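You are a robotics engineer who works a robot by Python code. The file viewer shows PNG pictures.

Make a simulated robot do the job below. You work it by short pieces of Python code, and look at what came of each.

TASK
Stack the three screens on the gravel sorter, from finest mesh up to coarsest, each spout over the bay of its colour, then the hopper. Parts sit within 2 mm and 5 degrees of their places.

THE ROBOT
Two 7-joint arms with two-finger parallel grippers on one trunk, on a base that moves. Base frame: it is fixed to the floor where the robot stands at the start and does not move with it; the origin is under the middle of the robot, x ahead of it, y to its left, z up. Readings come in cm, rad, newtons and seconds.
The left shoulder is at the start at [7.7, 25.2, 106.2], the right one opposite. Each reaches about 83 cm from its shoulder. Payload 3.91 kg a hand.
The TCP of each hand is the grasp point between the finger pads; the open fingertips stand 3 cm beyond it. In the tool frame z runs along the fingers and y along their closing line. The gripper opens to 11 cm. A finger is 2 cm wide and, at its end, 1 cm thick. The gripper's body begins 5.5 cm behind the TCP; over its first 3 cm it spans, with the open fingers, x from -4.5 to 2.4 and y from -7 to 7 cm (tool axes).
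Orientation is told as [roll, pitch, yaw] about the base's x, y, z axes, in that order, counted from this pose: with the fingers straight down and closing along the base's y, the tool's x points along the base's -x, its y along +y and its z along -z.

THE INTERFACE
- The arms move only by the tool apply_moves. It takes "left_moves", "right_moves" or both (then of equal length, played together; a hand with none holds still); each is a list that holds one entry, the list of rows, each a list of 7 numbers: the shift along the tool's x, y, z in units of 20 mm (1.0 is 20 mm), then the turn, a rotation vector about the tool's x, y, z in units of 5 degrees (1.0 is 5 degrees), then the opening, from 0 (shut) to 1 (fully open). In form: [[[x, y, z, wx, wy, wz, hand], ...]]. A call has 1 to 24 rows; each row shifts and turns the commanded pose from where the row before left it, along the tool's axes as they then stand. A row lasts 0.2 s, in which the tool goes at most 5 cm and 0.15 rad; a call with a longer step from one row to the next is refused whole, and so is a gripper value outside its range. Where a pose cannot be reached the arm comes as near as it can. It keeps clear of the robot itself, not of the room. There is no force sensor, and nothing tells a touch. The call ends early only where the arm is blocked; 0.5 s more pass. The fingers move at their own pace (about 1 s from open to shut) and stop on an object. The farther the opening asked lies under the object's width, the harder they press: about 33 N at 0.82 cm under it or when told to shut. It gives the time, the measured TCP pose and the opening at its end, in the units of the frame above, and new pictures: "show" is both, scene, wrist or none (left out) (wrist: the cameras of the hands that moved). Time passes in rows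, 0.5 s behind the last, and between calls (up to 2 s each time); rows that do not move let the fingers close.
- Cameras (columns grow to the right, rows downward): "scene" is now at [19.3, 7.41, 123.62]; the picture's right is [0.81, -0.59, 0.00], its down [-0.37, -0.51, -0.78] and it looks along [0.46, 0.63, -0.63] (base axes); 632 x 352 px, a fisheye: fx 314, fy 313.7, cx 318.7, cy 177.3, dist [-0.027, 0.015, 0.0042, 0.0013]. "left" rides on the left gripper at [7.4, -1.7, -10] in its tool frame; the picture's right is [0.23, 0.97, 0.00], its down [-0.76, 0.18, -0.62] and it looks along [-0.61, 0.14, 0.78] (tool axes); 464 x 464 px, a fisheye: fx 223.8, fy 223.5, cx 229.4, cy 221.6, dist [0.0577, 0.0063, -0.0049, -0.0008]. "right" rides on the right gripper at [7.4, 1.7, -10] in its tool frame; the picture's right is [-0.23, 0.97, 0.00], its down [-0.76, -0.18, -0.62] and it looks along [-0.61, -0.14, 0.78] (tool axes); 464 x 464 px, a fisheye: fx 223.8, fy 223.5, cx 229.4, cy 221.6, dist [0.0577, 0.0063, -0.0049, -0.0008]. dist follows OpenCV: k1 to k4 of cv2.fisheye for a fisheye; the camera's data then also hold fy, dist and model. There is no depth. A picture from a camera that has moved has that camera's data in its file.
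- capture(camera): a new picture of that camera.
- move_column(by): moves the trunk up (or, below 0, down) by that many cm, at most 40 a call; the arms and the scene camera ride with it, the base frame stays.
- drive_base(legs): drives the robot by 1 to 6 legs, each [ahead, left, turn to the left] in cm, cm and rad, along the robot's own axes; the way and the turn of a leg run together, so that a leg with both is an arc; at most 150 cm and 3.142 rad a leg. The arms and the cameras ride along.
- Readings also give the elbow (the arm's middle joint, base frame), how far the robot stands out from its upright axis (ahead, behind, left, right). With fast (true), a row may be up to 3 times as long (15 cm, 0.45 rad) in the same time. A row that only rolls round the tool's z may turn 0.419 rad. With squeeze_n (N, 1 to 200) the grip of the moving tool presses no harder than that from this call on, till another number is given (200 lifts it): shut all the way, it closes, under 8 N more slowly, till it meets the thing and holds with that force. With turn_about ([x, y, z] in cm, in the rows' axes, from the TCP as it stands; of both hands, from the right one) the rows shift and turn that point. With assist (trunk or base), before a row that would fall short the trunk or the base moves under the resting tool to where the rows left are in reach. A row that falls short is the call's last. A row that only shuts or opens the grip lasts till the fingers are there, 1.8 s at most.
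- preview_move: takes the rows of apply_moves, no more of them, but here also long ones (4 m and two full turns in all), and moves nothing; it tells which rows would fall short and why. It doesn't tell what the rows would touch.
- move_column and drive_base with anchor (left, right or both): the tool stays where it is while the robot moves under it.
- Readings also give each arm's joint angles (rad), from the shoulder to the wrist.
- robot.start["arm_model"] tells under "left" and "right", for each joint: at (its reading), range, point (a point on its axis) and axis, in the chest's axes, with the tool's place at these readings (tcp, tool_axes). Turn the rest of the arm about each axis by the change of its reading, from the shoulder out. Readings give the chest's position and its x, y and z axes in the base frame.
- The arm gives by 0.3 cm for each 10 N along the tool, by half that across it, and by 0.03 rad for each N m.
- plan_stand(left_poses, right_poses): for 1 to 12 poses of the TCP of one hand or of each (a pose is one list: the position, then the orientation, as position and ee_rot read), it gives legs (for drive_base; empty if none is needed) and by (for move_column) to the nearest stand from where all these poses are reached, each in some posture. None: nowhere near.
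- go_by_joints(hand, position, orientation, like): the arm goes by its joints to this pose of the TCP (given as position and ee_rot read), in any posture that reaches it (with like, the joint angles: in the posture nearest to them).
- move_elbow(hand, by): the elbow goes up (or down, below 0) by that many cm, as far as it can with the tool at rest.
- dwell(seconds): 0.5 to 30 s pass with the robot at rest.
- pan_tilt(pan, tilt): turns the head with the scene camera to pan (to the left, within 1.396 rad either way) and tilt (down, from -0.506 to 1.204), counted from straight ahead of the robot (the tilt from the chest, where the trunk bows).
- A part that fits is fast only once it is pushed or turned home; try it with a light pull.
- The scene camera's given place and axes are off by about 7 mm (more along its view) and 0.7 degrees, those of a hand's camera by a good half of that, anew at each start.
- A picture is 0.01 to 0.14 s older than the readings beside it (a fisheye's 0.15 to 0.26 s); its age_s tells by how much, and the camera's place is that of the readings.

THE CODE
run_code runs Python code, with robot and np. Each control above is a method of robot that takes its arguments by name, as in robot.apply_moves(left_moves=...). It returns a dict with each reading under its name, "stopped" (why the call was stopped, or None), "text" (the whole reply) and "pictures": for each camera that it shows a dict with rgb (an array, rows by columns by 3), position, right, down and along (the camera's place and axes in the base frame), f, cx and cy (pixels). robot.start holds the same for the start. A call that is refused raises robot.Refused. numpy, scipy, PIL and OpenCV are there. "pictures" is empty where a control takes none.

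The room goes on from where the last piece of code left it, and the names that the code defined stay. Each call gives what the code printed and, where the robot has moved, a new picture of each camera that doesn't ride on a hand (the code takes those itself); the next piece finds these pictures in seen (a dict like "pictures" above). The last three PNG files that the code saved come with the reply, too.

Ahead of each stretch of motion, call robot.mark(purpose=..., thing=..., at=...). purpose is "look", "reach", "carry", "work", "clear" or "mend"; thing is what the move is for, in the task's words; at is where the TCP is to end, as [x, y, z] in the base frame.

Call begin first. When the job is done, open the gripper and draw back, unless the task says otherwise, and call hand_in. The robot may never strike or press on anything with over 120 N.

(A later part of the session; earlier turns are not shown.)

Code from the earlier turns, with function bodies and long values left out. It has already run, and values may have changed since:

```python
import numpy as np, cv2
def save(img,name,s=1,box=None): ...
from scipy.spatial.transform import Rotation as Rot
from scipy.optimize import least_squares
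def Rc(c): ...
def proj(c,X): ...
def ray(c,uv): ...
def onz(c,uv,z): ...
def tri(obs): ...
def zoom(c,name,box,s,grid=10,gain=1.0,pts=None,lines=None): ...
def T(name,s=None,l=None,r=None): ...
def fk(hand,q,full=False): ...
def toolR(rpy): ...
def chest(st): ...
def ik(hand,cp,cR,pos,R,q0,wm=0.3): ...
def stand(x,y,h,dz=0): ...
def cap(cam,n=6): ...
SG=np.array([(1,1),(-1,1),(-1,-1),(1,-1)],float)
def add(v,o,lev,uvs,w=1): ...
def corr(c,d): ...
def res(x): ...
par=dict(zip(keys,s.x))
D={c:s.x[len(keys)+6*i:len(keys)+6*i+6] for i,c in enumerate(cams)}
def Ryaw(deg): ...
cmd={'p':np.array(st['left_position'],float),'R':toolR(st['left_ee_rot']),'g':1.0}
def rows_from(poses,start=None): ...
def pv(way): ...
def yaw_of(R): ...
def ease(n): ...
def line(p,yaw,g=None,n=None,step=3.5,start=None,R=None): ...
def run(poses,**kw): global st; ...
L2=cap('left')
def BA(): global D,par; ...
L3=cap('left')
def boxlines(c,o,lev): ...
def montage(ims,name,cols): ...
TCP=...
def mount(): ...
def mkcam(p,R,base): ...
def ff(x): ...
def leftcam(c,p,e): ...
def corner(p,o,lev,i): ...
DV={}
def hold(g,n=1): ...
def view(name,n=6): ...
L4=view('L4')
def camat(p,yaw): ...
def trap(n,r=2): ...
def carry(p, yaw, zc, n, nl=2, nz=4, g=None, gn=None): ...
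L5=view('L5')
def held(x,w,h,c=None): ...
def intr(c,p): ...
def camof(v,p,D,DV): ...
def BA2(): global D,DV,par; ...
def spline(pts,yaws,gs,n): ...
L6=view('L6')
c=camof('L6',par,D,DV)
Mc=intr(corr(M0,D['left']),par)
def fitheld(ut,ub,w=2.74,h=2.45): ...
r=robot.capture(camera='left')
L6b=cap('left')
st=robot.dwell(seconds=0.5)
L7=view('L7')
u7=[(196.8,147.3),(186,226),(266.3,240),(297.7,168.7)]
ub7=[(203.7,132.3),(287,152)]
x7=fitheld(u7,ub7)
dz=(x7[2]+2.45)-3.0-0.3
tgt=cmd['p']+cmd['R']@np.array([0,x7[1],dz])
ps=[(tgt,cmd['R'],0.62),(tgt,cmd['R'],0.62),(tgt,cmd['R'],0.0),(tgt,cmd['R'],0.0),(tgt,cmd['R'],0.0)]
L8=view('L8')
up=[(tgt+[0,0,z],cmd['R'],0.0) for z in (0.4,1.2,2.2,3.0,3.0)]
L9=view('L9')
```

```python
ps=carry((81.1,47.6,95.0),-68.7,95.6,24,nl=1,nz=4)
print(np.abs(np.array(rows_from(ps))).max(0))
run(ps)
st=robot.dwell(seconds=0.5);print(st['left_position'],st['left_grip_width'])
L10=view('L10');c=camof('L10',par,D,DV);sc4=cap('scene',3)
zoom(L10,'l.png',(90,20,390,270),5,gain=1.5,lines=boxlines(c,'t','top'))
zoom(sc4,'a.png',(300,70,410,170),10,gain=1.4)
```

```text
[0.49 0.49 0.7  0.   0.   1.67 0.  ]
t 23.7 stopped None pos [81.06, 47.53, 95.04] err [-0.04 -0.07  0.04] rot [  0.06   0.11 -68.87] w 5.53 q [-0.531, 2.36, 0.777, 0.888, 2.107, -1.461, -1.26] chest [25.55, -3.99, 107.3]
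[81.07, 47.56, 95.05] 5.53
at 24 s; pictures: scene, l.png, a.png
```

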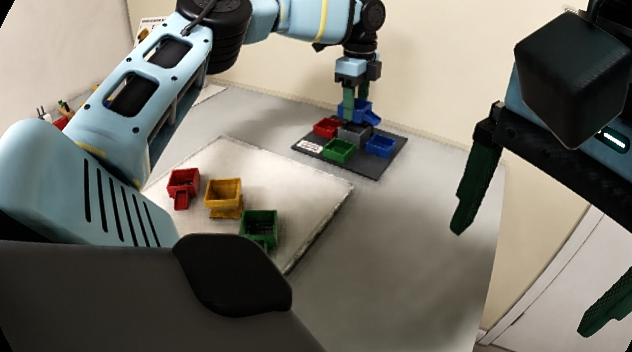

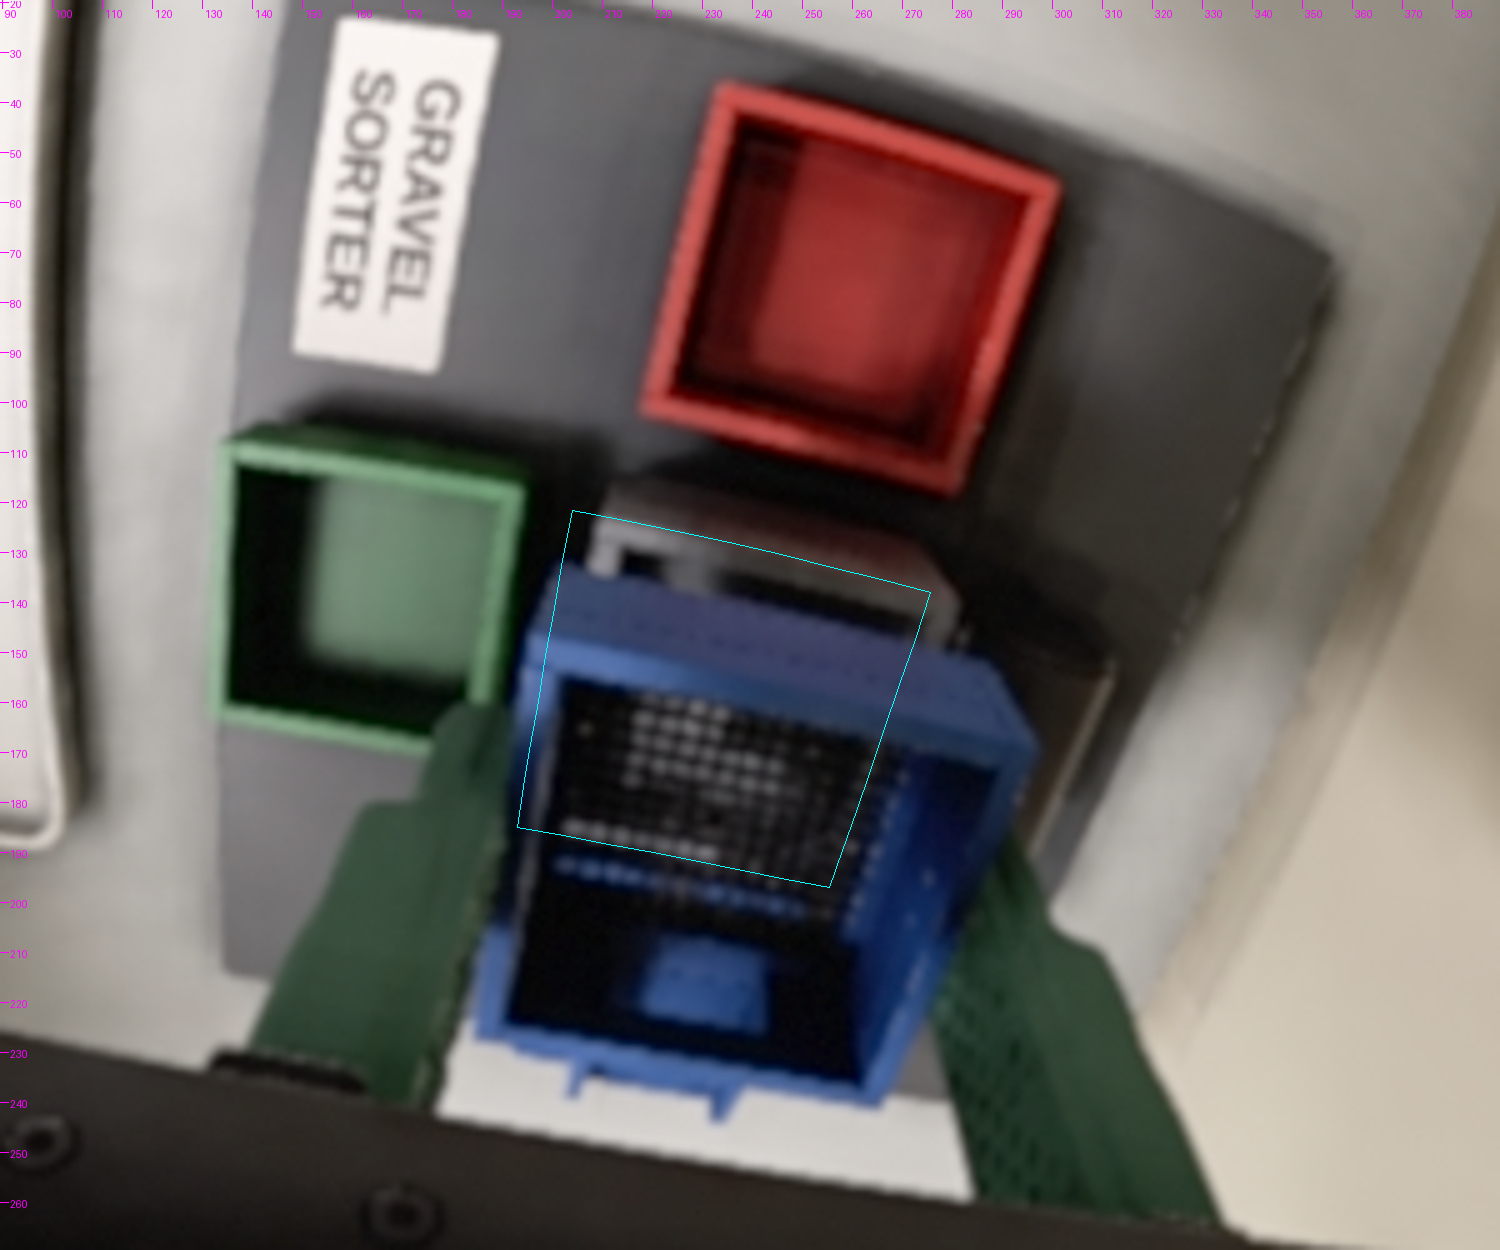

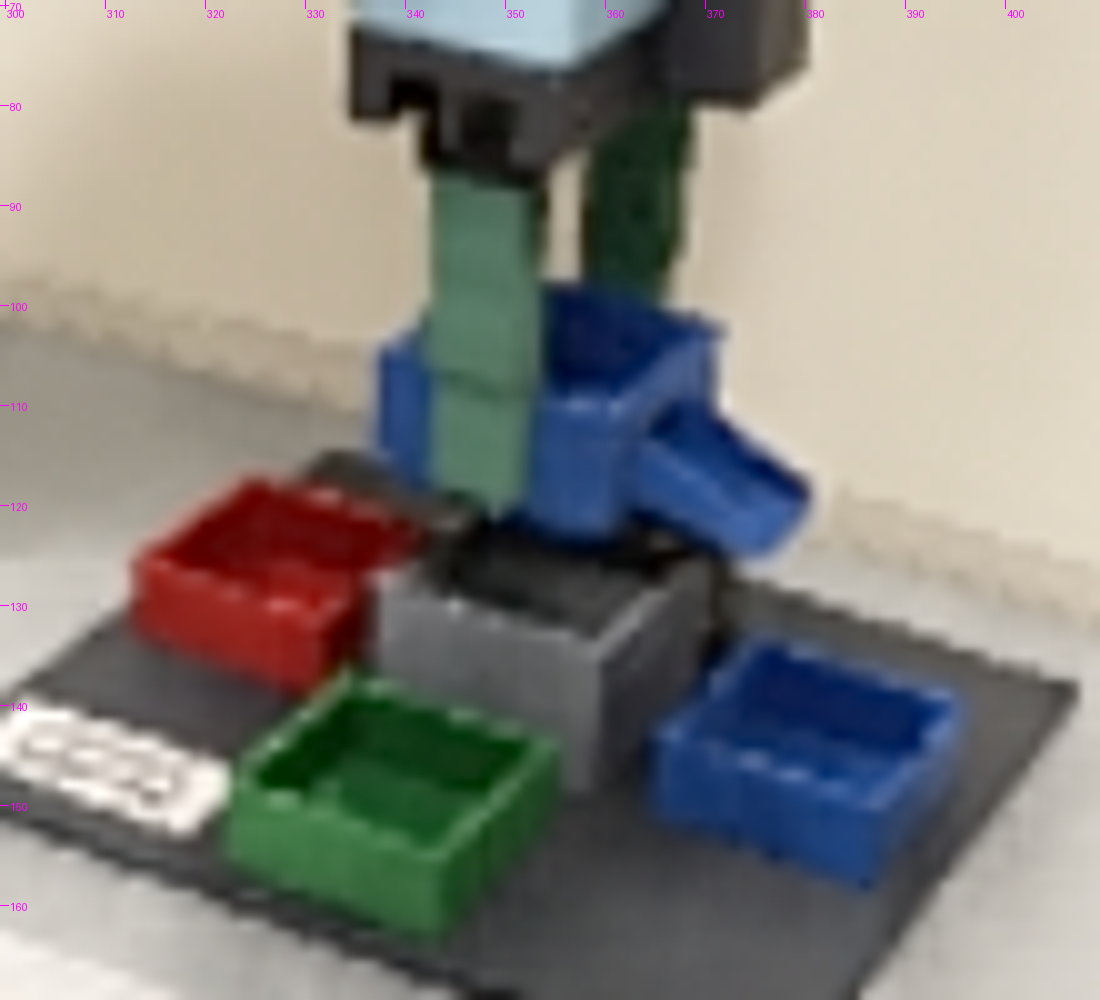

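```python
from scipy.ndimage import map_coordinates, gaussian_filter1d
def sq(x,w,dz=0):
    # square in the tool frame: x=(cx,cy,cz,yaw[,rx,ry]); corner 0 near-left, 1 far-left, 2 far-right, 3 near-right in the picture
    R=Rot.from_rotvec([x[4] if len(x)>4 else 0,x[5] if len(x)>5 else 0,x[3]]).as_matrix()
    return np.c_[SG[:,0]*w,-SG[:,1]*w,np.full(4,dz)]@R.T+np.array(x[:3])
def findedge(img,c,A,B,ts,rng=2.5,gam=1.0):
    im=(img/255.)**gam*255;X=A+(B-A)*ts[:,None];u=proj(c,X);d=proj(c,X+(B-A)*1e-3)-u;d/=np.linalg.norm(d,axis=1,keepdims=True);n=np.c_[-d[:,1],d[:,0]]
    s=np.arange(-rng-2,rng+2.01,.1);out=[]
    for k in range(len(ts)):
        pr=0
        for a in(-1,0,1):
            q=u[k]+s[:,None]*n[k]+a*d[k]
            pr=pr+np.stack([map_coordinates(im[...,ch],[q[:,1],q[:,0]],order=1) for ch in range(3)],1)/3
        g=np.linalg.norm(gaussian_filter1d(pr,6,axis=0,order=1,mode='nearest'),axis=1)*10
        m=np.abs(s)<=rng+1e-6;i=np.argmax(np.where(m,g,-1))
        if abs(s[i])<rng-.05 and g[i]>2.5: out.append((ts[k],u[k]+s[i]*n[k],n[k],g[i]))
    return out
def edgefit(view_,x0,segs,prior=None,iters=3,rng=2.5,cam=None,gam=1.0):
    cam=cam or Mc;x=np.array(x0,float);img=view_['rgb']
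    for it in range(iters):
        E=[]
        for A,B,t0,t1 in segs(x):
            L=np.linalg.norm(np.diff(proj(cam,[A+(B-A)*t0,A+(B-A)*t1]),axis=0));E.append(findedge(img,cam,A,B,np.linspace(t0,t1,max(2,int(L/2))),rng if it==0 else 1.5,gam))
        def per(x):
            return [((proj(cam,A+(B-A)*np.array([m[0] for m in e])[:,None])-np.array([m[1] for m in e]))*np.array([m[2] for m in e])).sum(1) if e else np.zeros(0) for (A,B,_,_),e in zip(segs(x),E)]
        f=lambda y:np.r_[np.concatenate(per(y-1))/.3,prior(y-1) if prior else []]
        s=least_squares(f,x+1,loss='soft_l1');x=s.x-1
    print('res',[(len(r),round(float(np.mean(r)),2),round(float(np.std(r)),2)) if len(r) else None for r in per(x)])
    return x,np.array([m[1] for e in E for m in e]),[proj(cam,np.linspace(A+(B-A)*t0,A+(B-A)*t1,6)) for A,B,t0,t1 in segs(x)]
W=2.775
def held_segs(x,spout_near=False):
    T_=sq(x[:6],W);I=sq(x[:6],x[7]);Bo=sq(x[:6],W,x[6])
    s=[(T_[0],T_[1],.02,.12),(T_[0],T_[1],.8,.97),(T_[3],T_[2],.03,.14),(T_[3],T_[2],.8,.97),(T_[0],Bo[0],.1,.9),(T_[3],Bo[3],.1,.9),
       (I[0],I[3],.08,.92),(I[1],I[2],.08,.92),(I[3],I[2],.08,.92)]
    if spout_near: s+=[(Bo[0],Bo[3],.03,.2),(Bo[0],Bo[3],.83,.97),(T_[1],T_[2],.04,.96)]
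    else: s+=[(Bo[0],Bo[3],.04,.96),(T_[1],T_[2],.03,.2),(T_[1],T_[2],.78,.97)]
    return s
for v in (L9,L10):
  for gam in (1,2.2):
    xh,pts,lines=edgefit(v,[0,0,1.0,0,0,0,2.5,2.35],held_segs,lambda x:np.r_[x[4:6]/.01,(x[6]-2.5)/.1],gam=gam);print(gam,xh[:3],np.degrees(xh[3:6]),xh[6:])
zoom(L10,'l.png',(175,105,310,250),8,gain=1.6,pts=pts)
```

```text
res [(4, -0.18, 0.08), (5, 0.41, 0.15), (5, 0.14, 0.1), (5, -0.04, 0.07), (6, 0.08, 0.18), (7, 0.06, 0.18), (38, -0.0, 0.32), (17, -0.03, 0.15), (26, 0.0, 0.28), (40, 0.0, 0.06), (7, 0.06, 0.09), (7, -0.01, 0.1)]
1 [-0.01  0.03  0.92] [-0.05 -0.47  0.27] [2.54 2.47]
res [(4, -0.11, 0.16), (4, 0.27, 0.15), (5, 0.15, 0.1), (5, -0.01, 0.06), (5, 0.05, 0.21), (7, 0.1, 0.14), (38, -0.01, 0.28), (2, 0.03, 0.05), (11, -0.05, 0.12), (40, 0.0, 0.09), (7, 0.01, 0.11), (7, -0.05, 0.1)]
2.2 [0.04 0.03 0.84] [ 0.04 -0.26 -0.18] [2.57 2.47]
res [(4, -0.13, 0.11), (2, -0.75, 0.2), (5, 0.26, 0.4), (5, 0.2, 0.13), (5, -0.16, 0.16), (7, 0.15, 0.09), (38, 0.05, 0.36), (31, 0.01, 0.11), (27, 0.06, 0.59), (40, -0.03, 0.3), (7, -0.44, 0.7), (7, 0.12, 0.07)]
1 [0.09 0.   0.77] [0.24 0.32 0.51] [2.47 2.42]
res [(4, -0.05, 0.15), (4, -0.5, 0.43), None, (5, 0.29, 0.4), (5, -0.3, 0.24), (7, -0.03, 0.14), (24, -0.04, 0.43), (29, -0.02, 0.13), (15, -0.11, 0.39), (36, 0.01, 0.2), (7, -0.37, 0.71), (7, 0.17, 0.08)]
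2.2 [0.06 0.01 0.82] [ 0.5   0.63 -0.68] [2.53 2.44]
at 24 s; pictures: l.png
```

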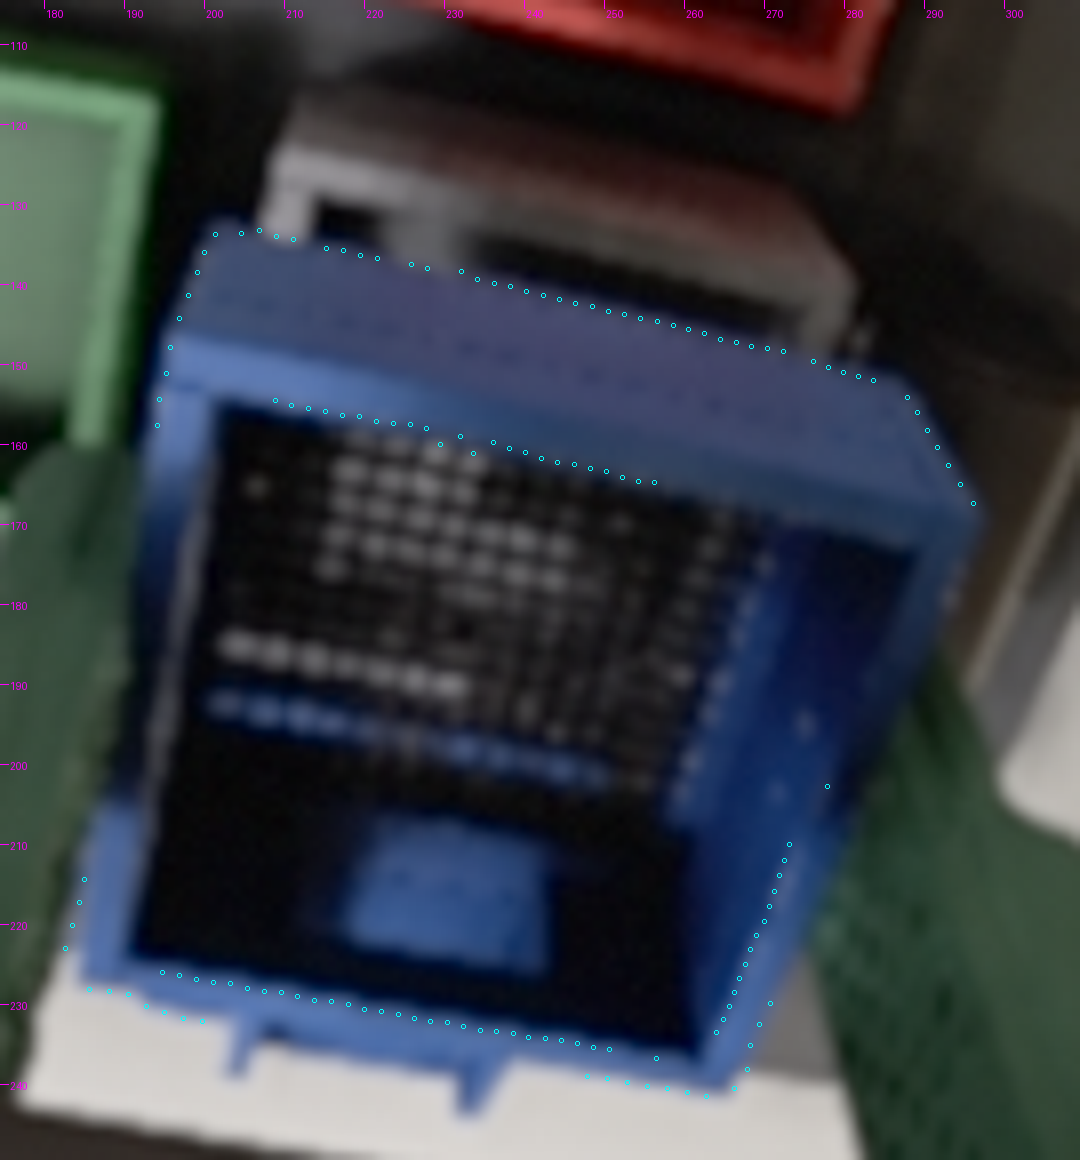

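```python
def findedge(img,c,A,B,ts,rng=2.5,gam=2.2):
    im=(img/255.)**gam;X=A+(B-A)*ts[:,None];u=proj(c,X);d=proj(c,X+(B-A)*1e-3)-u;d/=np.linalg.norm(d,axis=1,keepdims=True);n=np.c_[-d[:,1],d[:,0]]
    s=np.arange(-rng-2,rng+2.01,.1);out=[]
    for k in range(len(ts)):
        pr=0
        for a in(-1,0,1):
            q=u[k]+s[:,None]*n[k]+a*d[k]
            pr=pr+np.stack([map_coordinates(im[...,ch],[q[:,1],q[:,0]],order=1) for ch in range(3)],1)/3
        g=np.linalg.norm(gaussian_filter1d(pr,6,axis=0,order=1,mode='nearest'),axis=1)*10
        m=np.abs(s)<=rng+1e-6;i=np.argmax(np.where(m,g,-1))
        gs=g[i]*255/gam/max(np.linalg.norm(pr[i]),1e-4)**(1-1/gam)
        if abs(s[i])<rng-.05 and gs>2.0: out.append((ts[k],u[k]+s[i]*n[k],n[k],gs))
    return out
def held_segs(x,spout_near=False):
    T_=sq(x[:6],W);I=sq(x[:6],x[7]);Bo=sq(x[:6],W,x[6])
    s=[(T_[0],T_[1],.02,.12),(T_[0],T_[1],.78,.97),(T_[3],T_[2],.03,.14),(T_[3],T_[2],.8,.97),(T_[0],Bo[0],.1,.9),(T_[3],Bo[3],.1,.9),
       (I[0],I[3],.08,.92),(I[1],I[2],.08,.92)]
    if spout_near: s+=[(Bo[0],Bo[3],.03,.2),(Bo[0],Bo[3],.83,.97),(T_[1],T_[2],.04,.96)]
    else: s+=[(Bo[0],Bo[3],.04,.96),(T_[1],T_[2],.03,.18),(T_[1],T_[2],.78,.97)]
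    return s
for v in (L9,L10):
    xh,pts,lines=edgefit(v,[0.05,0,.83,0,0,0,2.55,2.45],held_segs,lambda x:np.r_[x[4:6]/.01,(x[6]-2.55)/.1],gam=2.2);print(xh[:3],np.degrees(xh[3:6]),xh[6:])
# tower from the full view L5
def full_segs(x):
    T_=sq(x[:4],W);I=sq(x[:4],x[4]);return [(Q[i],Q[(i+1)%4],.1,.9) for Q in(T_,I) for i in range(4)]
p5,R5=np.array(TCP['L5'][0]),toolR(TCP['L5'][1]);t0=R5.T@(np.array([80.96,47.6,88.7])-p5)
f=lambda x:(proj(Mc,sq(x-1,W))-np.array([(115.2,112.5),(126.3,173.7),(186.3,174.3),(183,109.2)])).ravel()
x5=least_squares(f,np.r_[t0,0]+1).x-1
x5,pts5,_=edgefit(L5,np.r_[x5,2.35],full_segs,gam=2.2);print('L5 tower',x5,p5+R5@x5[:3])
def tow_segs(x,tl=.15,tr=.15):
    T_=sq(x[:4],W);I=sq(x[:4],x[4]);return [(T_[0],T_[1],.03,tl),(T_[3],T_[2],.03,tr),(I[0],I[3],.04,.16),(I[0],I[3],.4,.95),(T_[0],T_[3],.04,.3),(I[0],I[1],.02,.07),(I[3],I[2],.02,.07)]
f=lambda x:(proj(Mc,sq(x-1,W)[[0,3]])-np.array([(208.7,122.3),(281.7,139)])).ravel()
xt=least_squares(f,np.array([0,0,6.3,0])+1).x-1;print(xt)
xt,pts2,lines=edgefit(L10,np.r_[xt,x5[4]],tow_segs,lambda x:[(x[4]-x5[4])/.03],gam=2.2);print('tower',xt[:3],np.degrees(xt[3]),xt[4])
p10,R10=np.array(TCP['L10'][0]),toolR(TCP['L10'][1]);print(p10+R10@xt[:3])
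zoom(L10,'l.png',(190,105,300,165),12,gain=2,pts=pts2)
zoom(L5,'r.png',(105,95,200,185),10,gain=1.3,pts=pts5)
```

```text
res [(4, -0.11, 0.15), (5, 0.23, 0.17), (5, 0.12, 0.14), (5, -0.03, 0.06), (6, 0.08, 0.2), (7, 0.1, 0.15), (38, -0.02, 0.28), (8, 0.05, 0.1), (40, 0.0, 0.09), (6, -0.01, 0.13), (7, -0.05, 0.12)]
[0.03 0.03 0.85] [-0.03 -0.35 -0.02] [2.58 2.48]
res [(4, -0.07, 0.15), (5, -0.53, 0.46), (5, 0.13, 0.49), (5, 0.31, 0.44), (5, -0.25, 0.24), (7, 0.08, 0.11), (38, -0.03, 0.37), (29, 0.02, 0.14), (40, 0.03, 0.29), (6, -0.45, 0.7), (7, 0.11, 0.11)]
[0.06 0.01 0.81] [ 0.51  0.58 -0.35] [2.51 2.45]
res [(24, -0.03, 0.08), (23, 0.05, 0.12), (25, -0.05, 0.16), (26, 0.03, 0.11), (21, -0.02, 0.07), (20, -0.0, 0.08), (22, 0.0, 0.1), (23, 0.02, 0.13)]
L5 tower [-0.14 -6.99  7.57 -0.18  2.46] [81.11 47.79 88.56]
[ 0.06  0.25  6.23 -0.01]
res [(4, -0.07, 0.13), (4, -0.03, 0.13), (3, 0.16, 0.05), (17, -0.01, 0.07), (9, -0.03, 0.08), (2, 0.12, 0.0), (2, 0.04, 0.05)]
tower [-0.12  0.31  6.61] 0.31830356549446764 2.469073204117403
[81.4  47.57 88.44]
at 24 s; pictures: l.png, r.png
```

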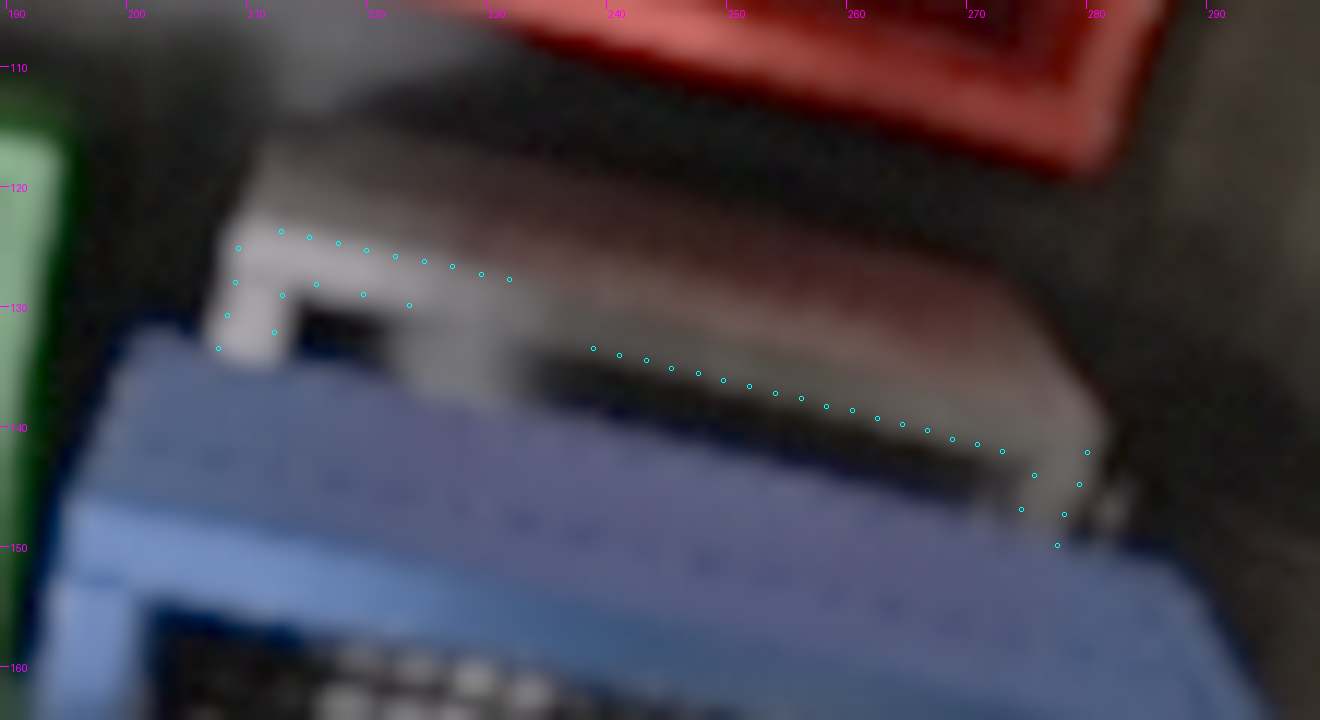

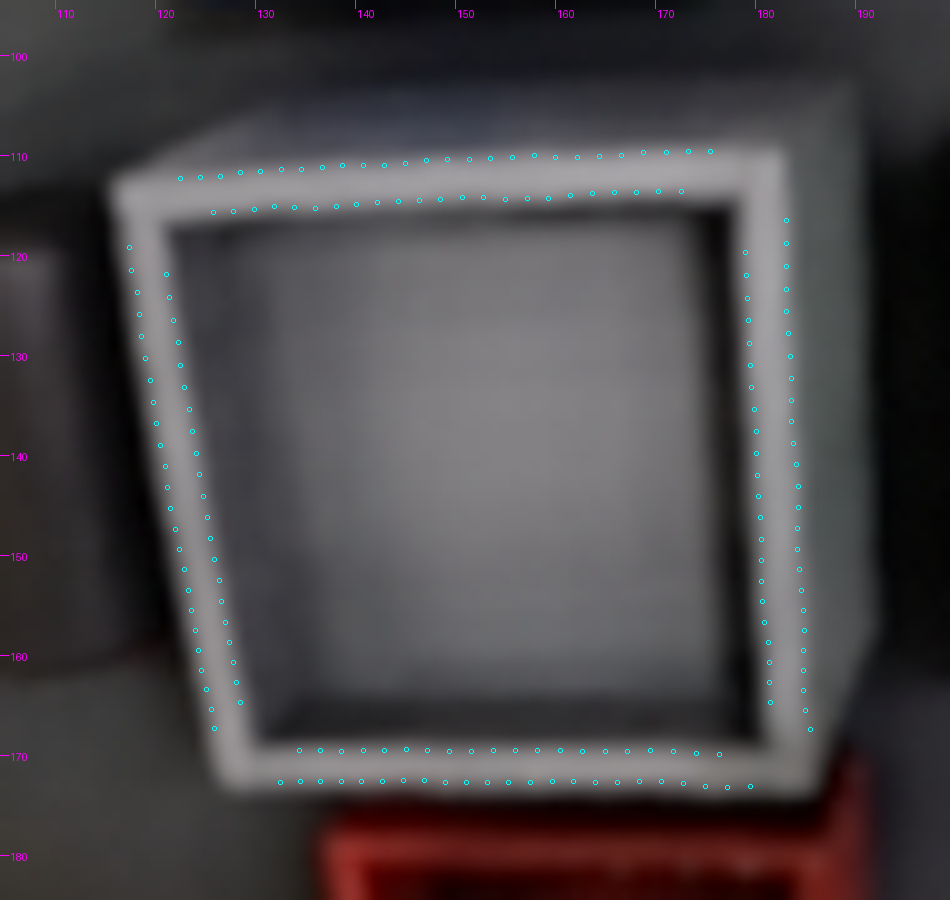

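```python
def settle(ps,n=2): return ps+[ps[-1]]*n
tgt=cmd['p']+cmd['R']@np.array([-0.15,0.29,3.23-1.4]);print(tgt)
run(settle(line(tgt,cmd['yaw']-0.3,n=3)))
L11=view('L11',10);sc5=cap('scene',3)
xh2,pts,lines=edgefit(L11,xh,held_segs,lambda x:np.r_[x[4:6]/.01,(x[6]-2.55)/.1],gam=2.2);print(xh2[:3],np.degrees(xh2[3:6]),xh2[6:])
x0=np.array([0.03,0.02,4.78,0,2.465])
zoom(L11,'l.png',(190,105,300,175),12,gain=2,lines=[proj(Mc,np.linspace(A,B,8)) for A,B,_,_ in full_segs(x0)])
zoom(L11,'r.png',(190,105,300,175),12,gain=2)
zoom(sc5,'a.png',(315,85,395,160),12,gain=1.6)
```

```text
[81.42 47.57 93.17]
t 25.2 stopped None pos [81.27, 47.55, 93.21] err [-0.15 -0.02  0.04] rot [ -0.06   0.17 -68.58] w 5.53 q [-0.571, 2.365, 0.78, 0.874, 2.11, -1.431, -1.264] chest [25.56, -3.99, 107.3]
res [(4, -0.06, 0.15), (6, -0.18, 0.19), (5, 0.05, 0.41), (5, -0.03, 0.07), (5, -0.34, 0.31), (7, -0.04, 0.11), (38, 0.0, 0.14), (31, 0.0, 0.12), (40, 0.08, 0.38), (6, -0.08, 0.35), (7, 0.02, 0.06)]
[0.03 0.01 0.85] [0.44 0.35 0.04] [2.51 2.47]
at 25 s; pictures: scene, l.png, r.png, a.png
```

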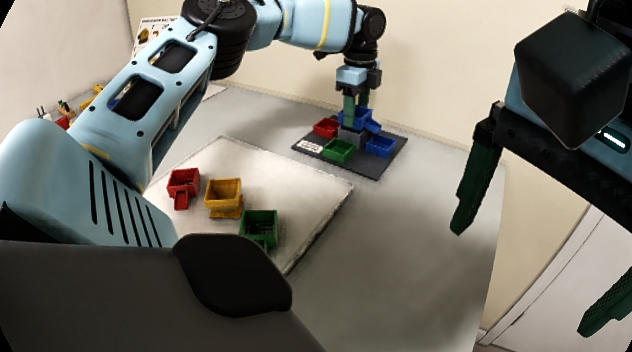

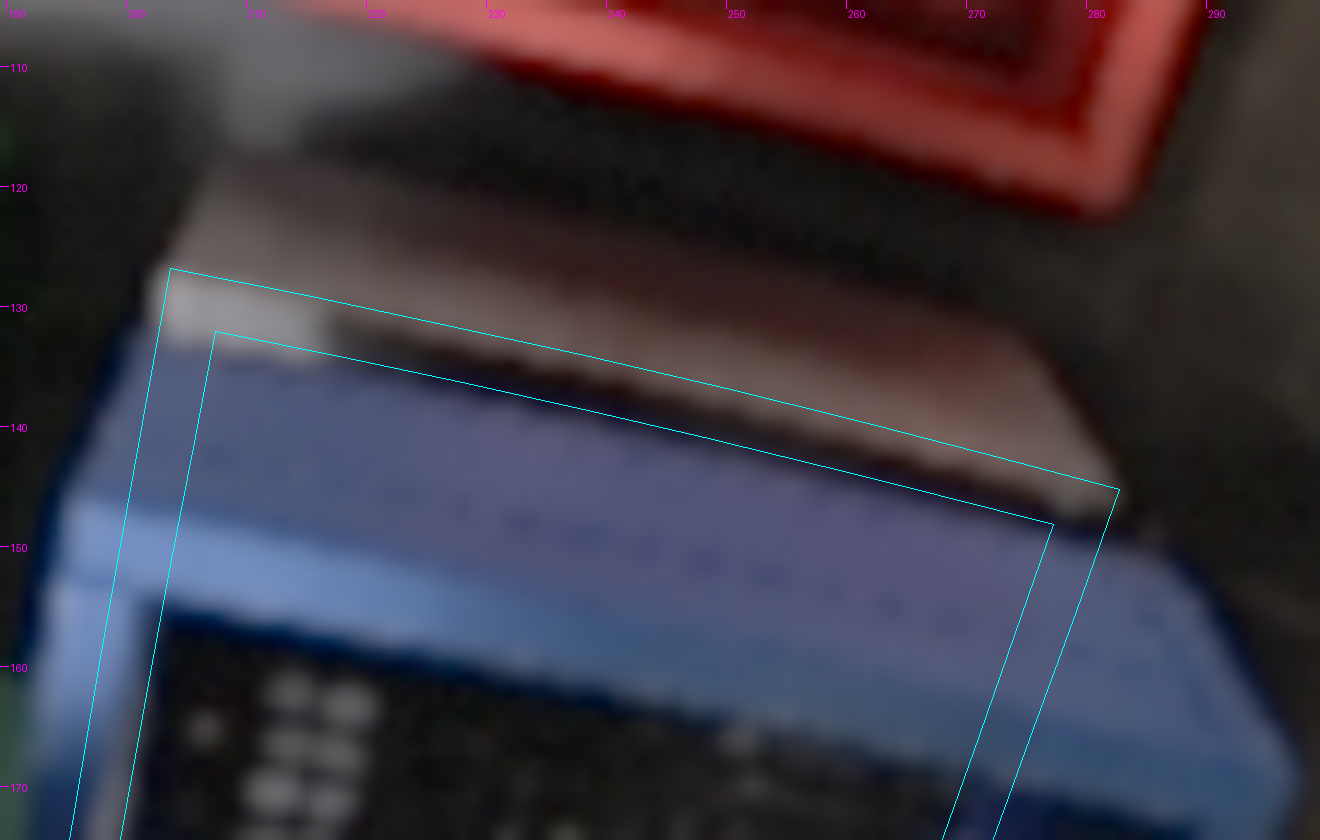

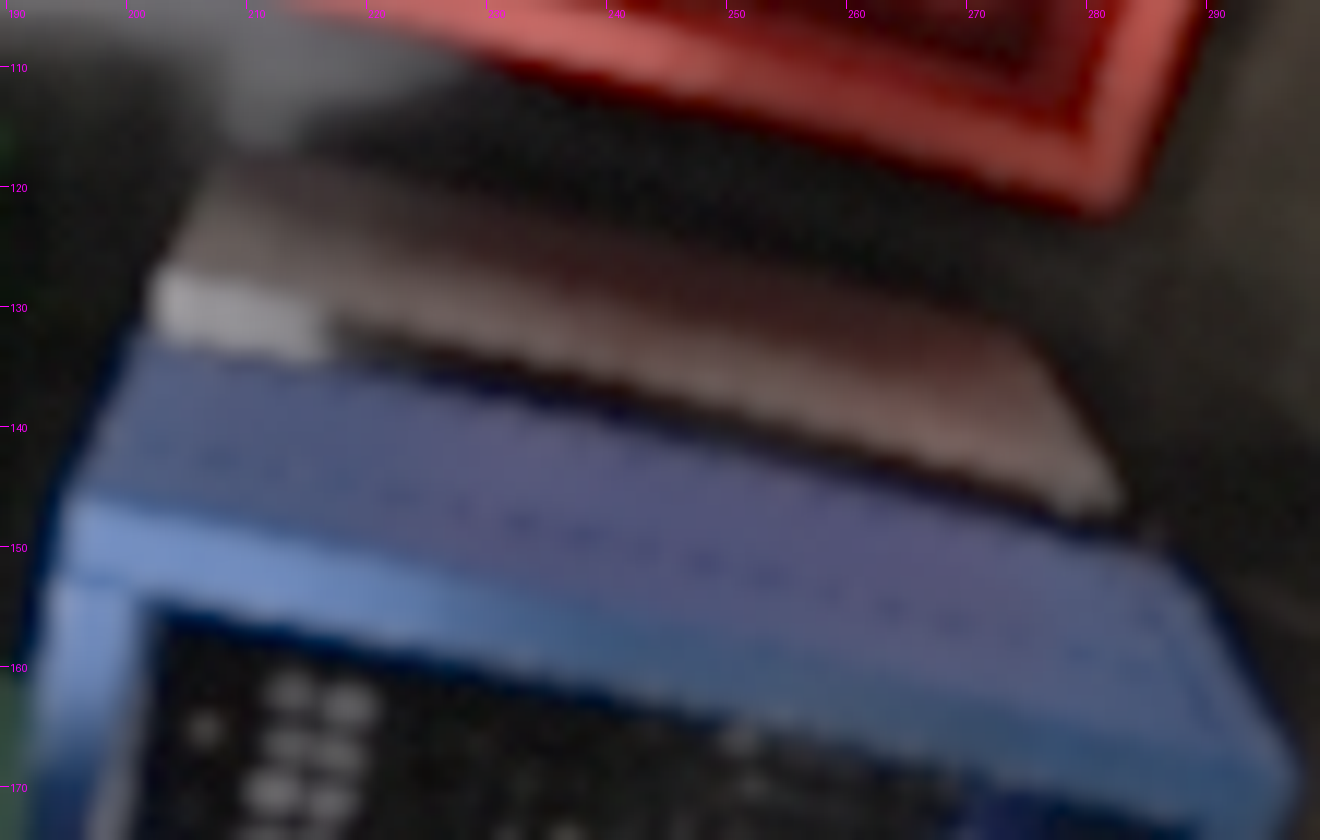

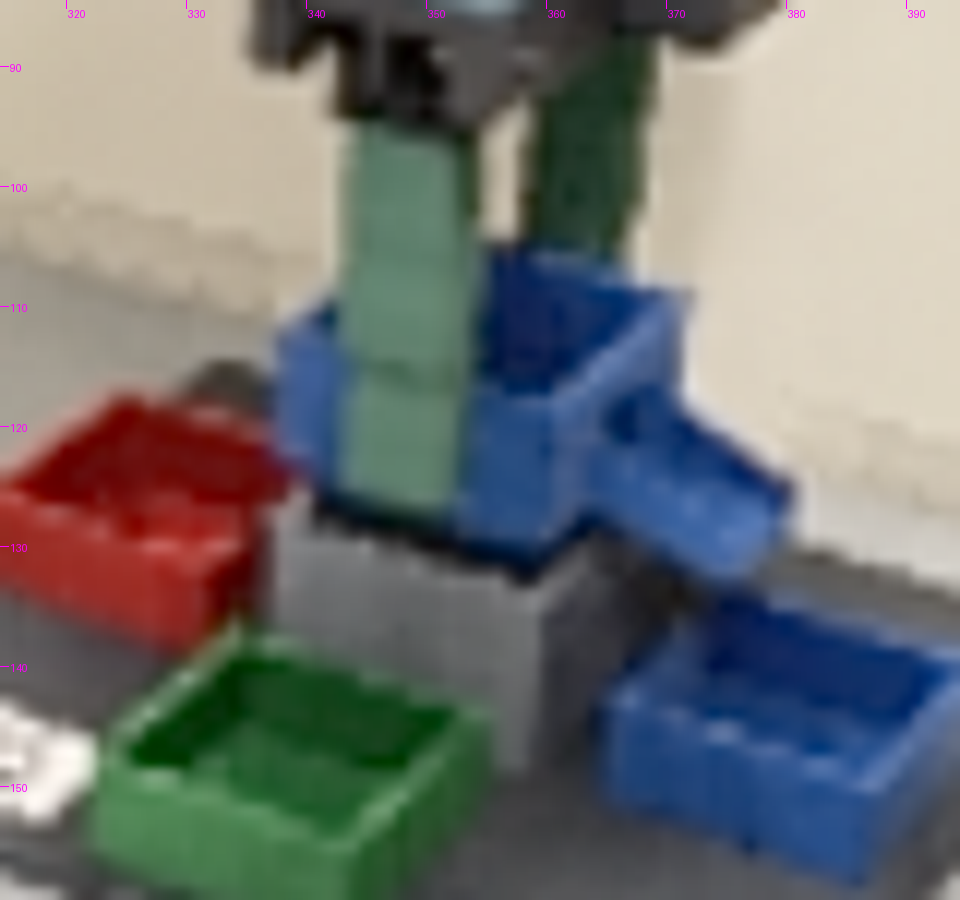

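```python
p0=cmd['p']+cmd['R']@np.array([0,-0.02,0])
robot.mark(purpose='carry',thing='blue screen into the sorter socket',at=list(p0-[0,0,1.4]))
run(settle([(p0-[0,0,d],cmd['R'],0.0) for d in (0.4,0.8,1.15,1.45,1.75)]))
L12=view('L12',10);sc6=cap('scene',3)
xh2,pts,lines=edgefit(L12,xh,held_segs,lambda x:np.r_[x[4:6]/.01,(x[6]-2.55)/.1],gam=2.2);print(xh2[:3],np.degrees(xh2[3:6]),xh2[6:])
zoom(L12,'r.png',(175,105,310,250),8,gain=2)
zoom(sc6,'a.png',(315,85,395,160),12,gain=1.6)
```

```text
t 26.7 stopped None pos [81.23, 47.5, 91.87] err [-0.18 -0.06  0.45] rot [ -0.06   0.29 -68.58] w 5.53 q [-0.593, 2.361, 0.78, 0.881, 2.108, -1.407, -1.26] chest [25.34, -4.1, 107.36]
res [(4, -0.0, 0.14), (6, -0.04, 0.13), (5, -0.11, 0.38), (5, 0.11, 0.06), (6, -0.05, 0.31), (8, -0.01, 0.09), (38, -0.01, 0.14), (31, -0.01, 0.13), (40, 0.01, 0.14), (6, 0.07, 0.11), (7, 0.05, 0.1)]
[0.03 0.01 0.84] [0.48 0.31 0.14] [2.62 2.47]
at 27 s; pictures: scene, r.png, a.png
```

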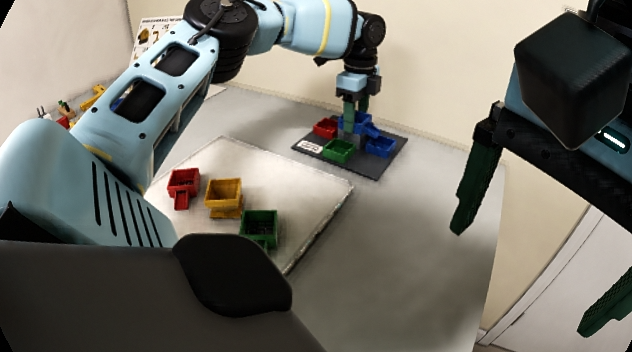

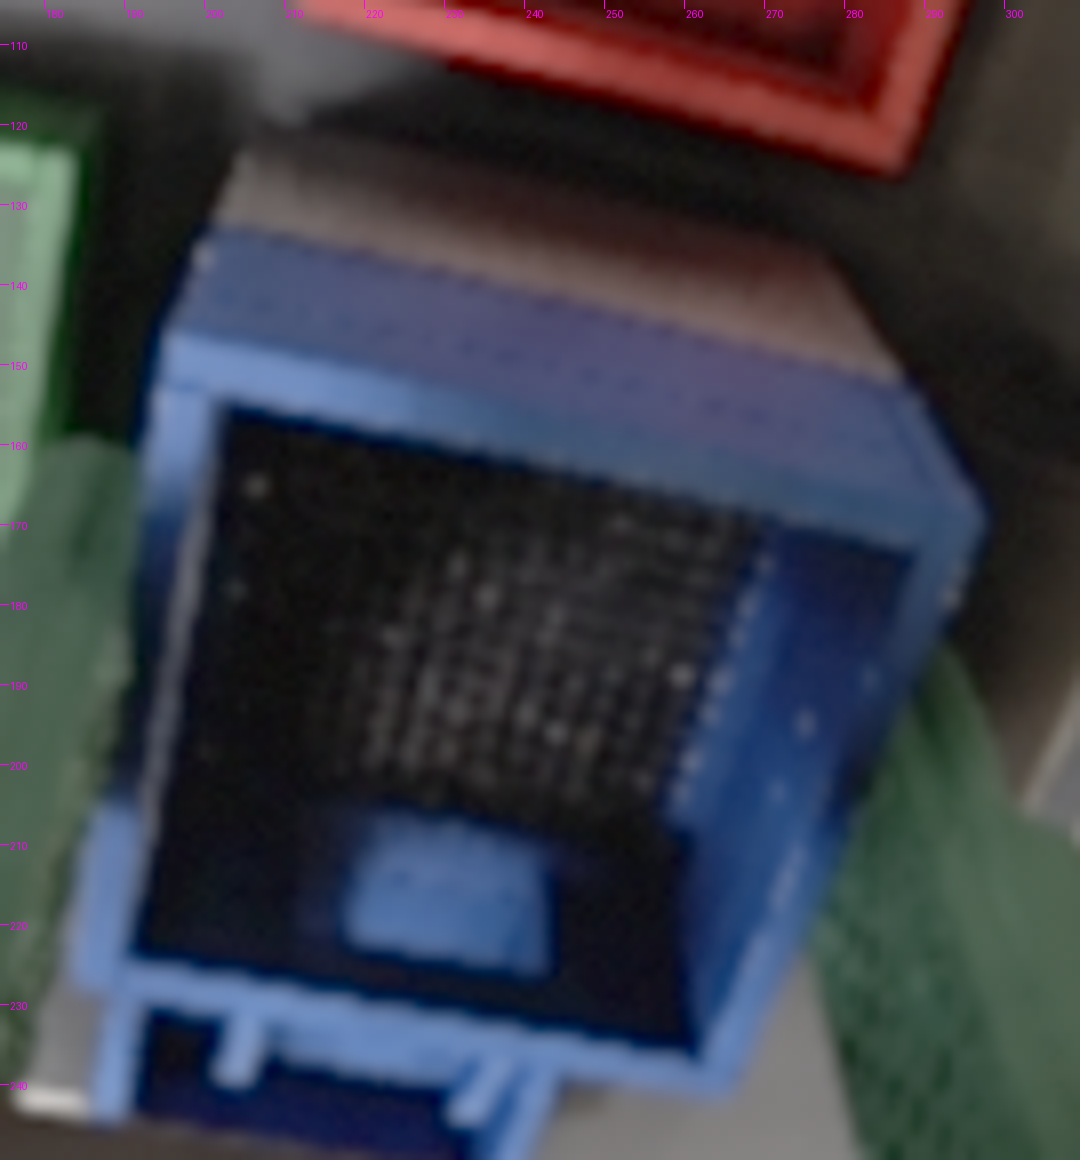

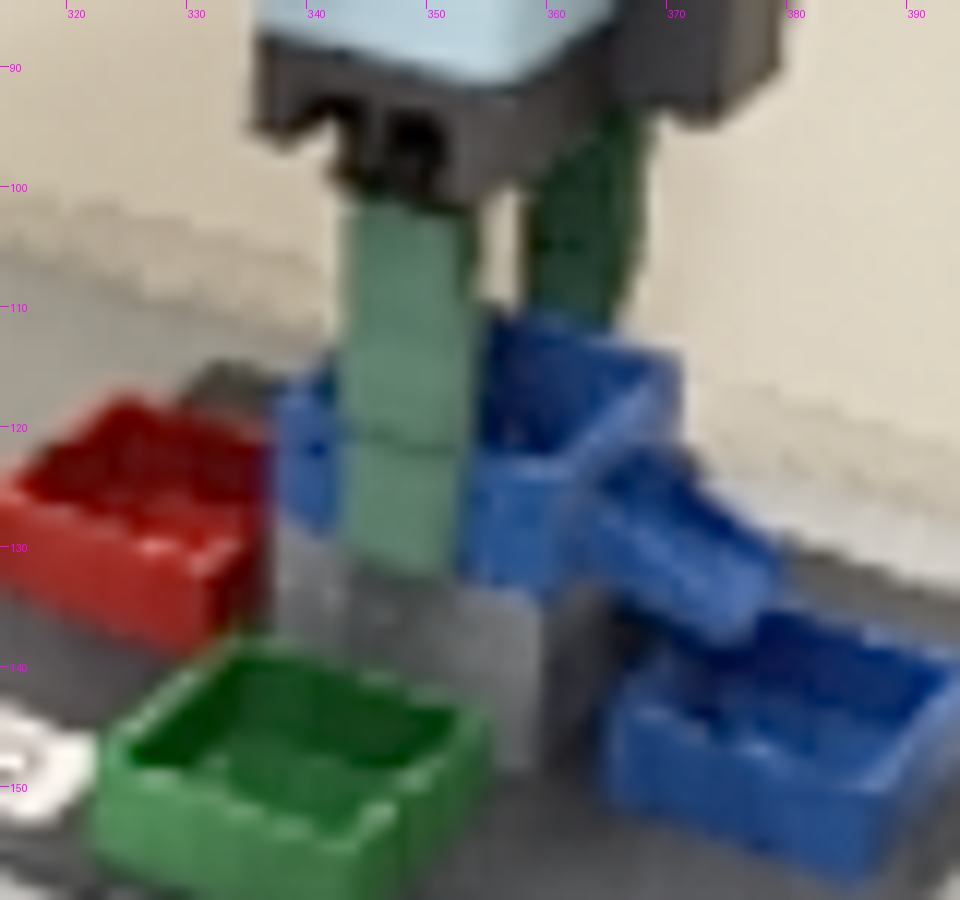

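```python
robot.mark(purpose='work',thing='blue screen, light pull to check its seat',at=[81.4,47.56,92.1])
run(settle([(np.r_[p0[:2],z],cmd['R'],0.0) for z in (91.8,92.12)]))
L13=view('L13',8);sc7=cap('scene',3)
montage([zoom(L12,None,(180,105,305,185),6,gain=2),zoom(L13,None,(180,105,305,185),6,gain=2),zoom(sc6,None,(320,100,395,148),10,gain=1.6),zoom(sc7,None,(320,100,395,148),10,gain=1.6)],'a.png',2)
```

```text
t 27.6 stopped None pos [81.2, 47.57, 92.09] err [-0.21  0.01 -0.03] rot [ -0.06   0.17 -68.58] w 5.53 q [-0.586, 2.358, 0.78, 0.887, 2.107, -1.407, -1.257] chest [25.38, -4.07, 107.35]
at 28 s; pictures: scene, a.png
```

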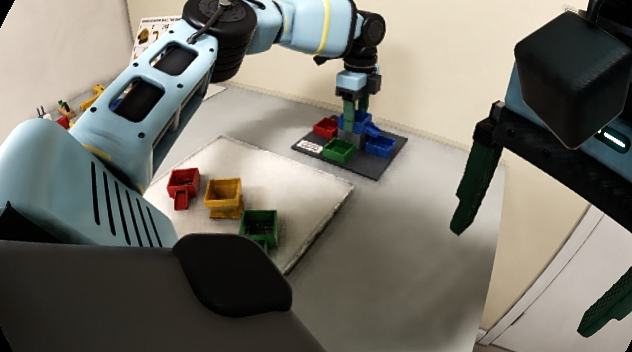

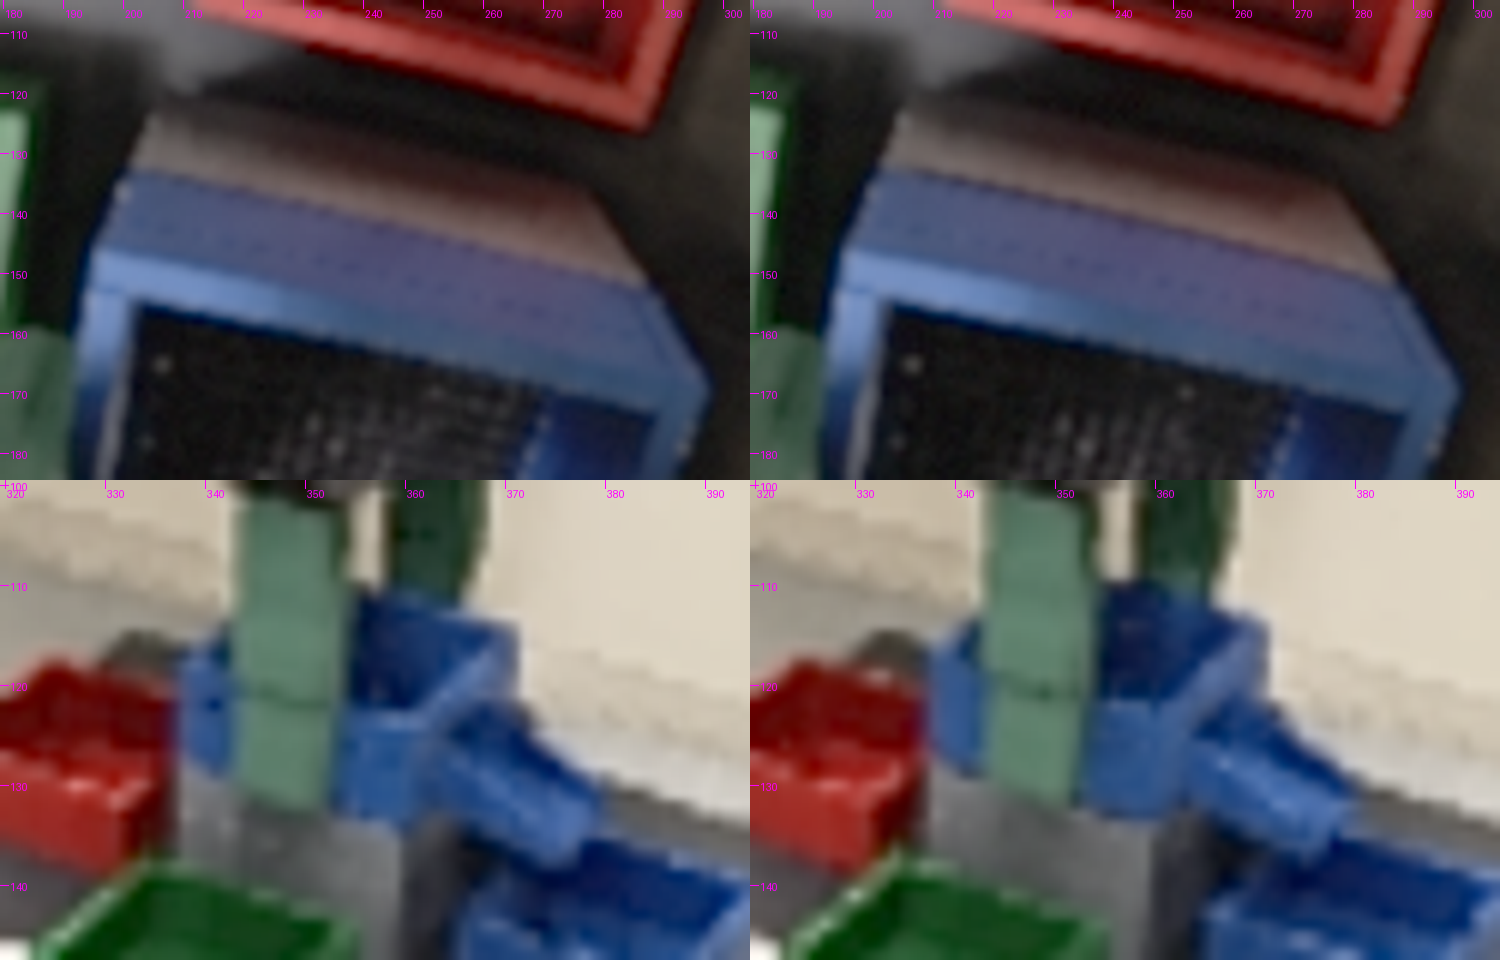

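```python
robot.mark(purpose='work',thing='blue screen, pressed home in the socket',at=[81.4,47.56,91.85])
run(settle([(np.r_[p0[:2],z],cmd['R'],0.0) for z in (91.7,91.35,91.05)],1))
L14=view('L14',8);sc8=cap('scene',3)
run(settle([(np.r_[p0[:2],z],cmd['R'],0.0) for z in (91.6,92.1)]))
L15=view('L15',8);sc9=cap('scene',3)
montage([zoom(L14,None,(180,105,305,185),6,gain=2),zoom(L15,None,(180,105,305,185),6,gain=2),zoom(sc8,None,(320,100,395,148),10,gain=1.6),zoom(sc9,None,(320,100,395,148),10,gain=1.6)],'a.png',2)
def bay_segs(x):
    T_=sq(x[:4],2.5);I=sq(x[:4],x[4]);return [(Q[i],Q[(i+1)%4],.1,.9) for Q in(T_,I) for i in range(4)]
f=lambda x:(proj(Mc,sq(x-1,2.5)[[1,2]])-np.array([(214,107),(287,126.5)])).ravel()
xb=least_squares(f,np.array([7,0,5,0])+1).x-1
for v in (L12,L13,L14,L15):
    print(edgefit(v,np.r_[xb,2.2],bay_segs,gam=2.2,iters=4)[0].round(3).tolist())
    print(edgefit(v,xh,held_segs,lambda x:np.r_[x[4:6]/.01,(x[6]-2.55)/.1],gam=2.2)[0].round(3).tolist())
```

```text
t 28.5 stopped None pos [81.23, 47.63, 91.95] err [-0.18  0.07  0.9 ] rot [ -0.17   0.29 -68.58] w 5.53 q [-0.599, 2.363, 0.784, 0.874, 2.11, -1.408, -1.264] chest [25.29, -4.12, 107.37]
t 29.4 stopped None pos [81.28, 47.55, 92.18] err [-0.13 -0.01  0.08] rot [  0.     0.17 -68.58] w 5.53 q [-0.588, 2.358, 0.782, 0.888, 2.105, -1.408, -1.257] chest [25.38, -4.07, 107.35]
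res [(32, -0.04, 0.08), (30, 0.07, 0.08), None, (33, -0.01, 0.07), None, (27, -0.01, 0.1), (27, -0.05, 0.09), (30, 0.06, 0.08)]
[6.799, 0.283, 4.655, 0.007, 2.239]
res [(4, -0.0, 0.14), (6, -0.04, 0.13), (5, -0.11, 0.38), (5, 0.11, 0.06), (6, -0.05, 0.31), (8, -0.01, 0.09), (38, -0.01, 0.14), (31, -0.01, 0.13), (40, 0.01, 0.14), (6, 0.07, 0.11), (7, 0.05, 0.1)]
[0.034, 0.009, 0.844, 0.008, 0.005, 0.003, 2.62, 2.469]
res [(32, -0.03, 0.1), (30, 0.07, 0.1), None, (33, -0.02, 0.05), None, (27, -0.03, 0.12), (27, -0.04, 0.09), (29, 0.06, 0.07)]
[6.803, 0.288, 4.814, 0.007, 2.238]
res [(4, -0.03, 0.11), (6, -0.09, 0.16), (5, -0.09, 0.36), (5, 0.05, 0.08), (6, -0.13, 0.17), (8, -0.02, 0.09), (38, -0.01, 0.13), (31, -0.01, 0.13), (39, -0.0, 0.13), (6, -0.01, 0.22), (7, 0.05, 0.12)]
[0.031, 0.012, 0.848, 0.008, 0.006, 0.002, 2.831, 2.469]
res [(30, 0.0, 0.08), None, (29, 0.0, 0.07), None, None, (27, 0.0, 0.11), None, (30, -0.0, 0.08)]
[6.797, 0.268, 5.448, 0.008, 2.361]
res [(4, -0.0, 0.14), (6, -0.05, 0.13), (5, -0.2, 0.26), (5, 0.09, 0.06), (6, -0.07, 0.31), (8, -0.05, 0.1), (38, -0.02, 0.2), (31, -0.02, 0.13), (40, -0.01, 0.19), (6, 0.09, 0.11), (7, 0.04, 0.14)]
[0.034, 0.011, 0.846, 0.008, 0.006, 0.001, 2.65, 2.468]
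res [(32, -0.04, 0.09), (30, 0.07, 0.12), None, (33, -0.01, 0.05), None, (27, -0.02, 0.08), (27, -0.05, 0.12), (29, 0.06, 0.08)]
[6.812, 0.29, 4.812, 0.007, 2.237]
res [(4, -0.07, 0.15), (6, -0.15, 0.15), (5, -0.18, 0.33), (5, 0.07, 0.08), (6, -0.16, 0.07), (8, -0.03, 0.1), (38, -0.02, 0.19), (31, -0.01, 0.13), (39, 0.0, 0.09), (6, 0.02, 0.17), (7, 0.06, 0.15)]
[0.03, 0.013, 0.854, 0.008, 0.004, 0.0, 2.883, 2.467]
at 29 s; pictures: scene, a.png
```

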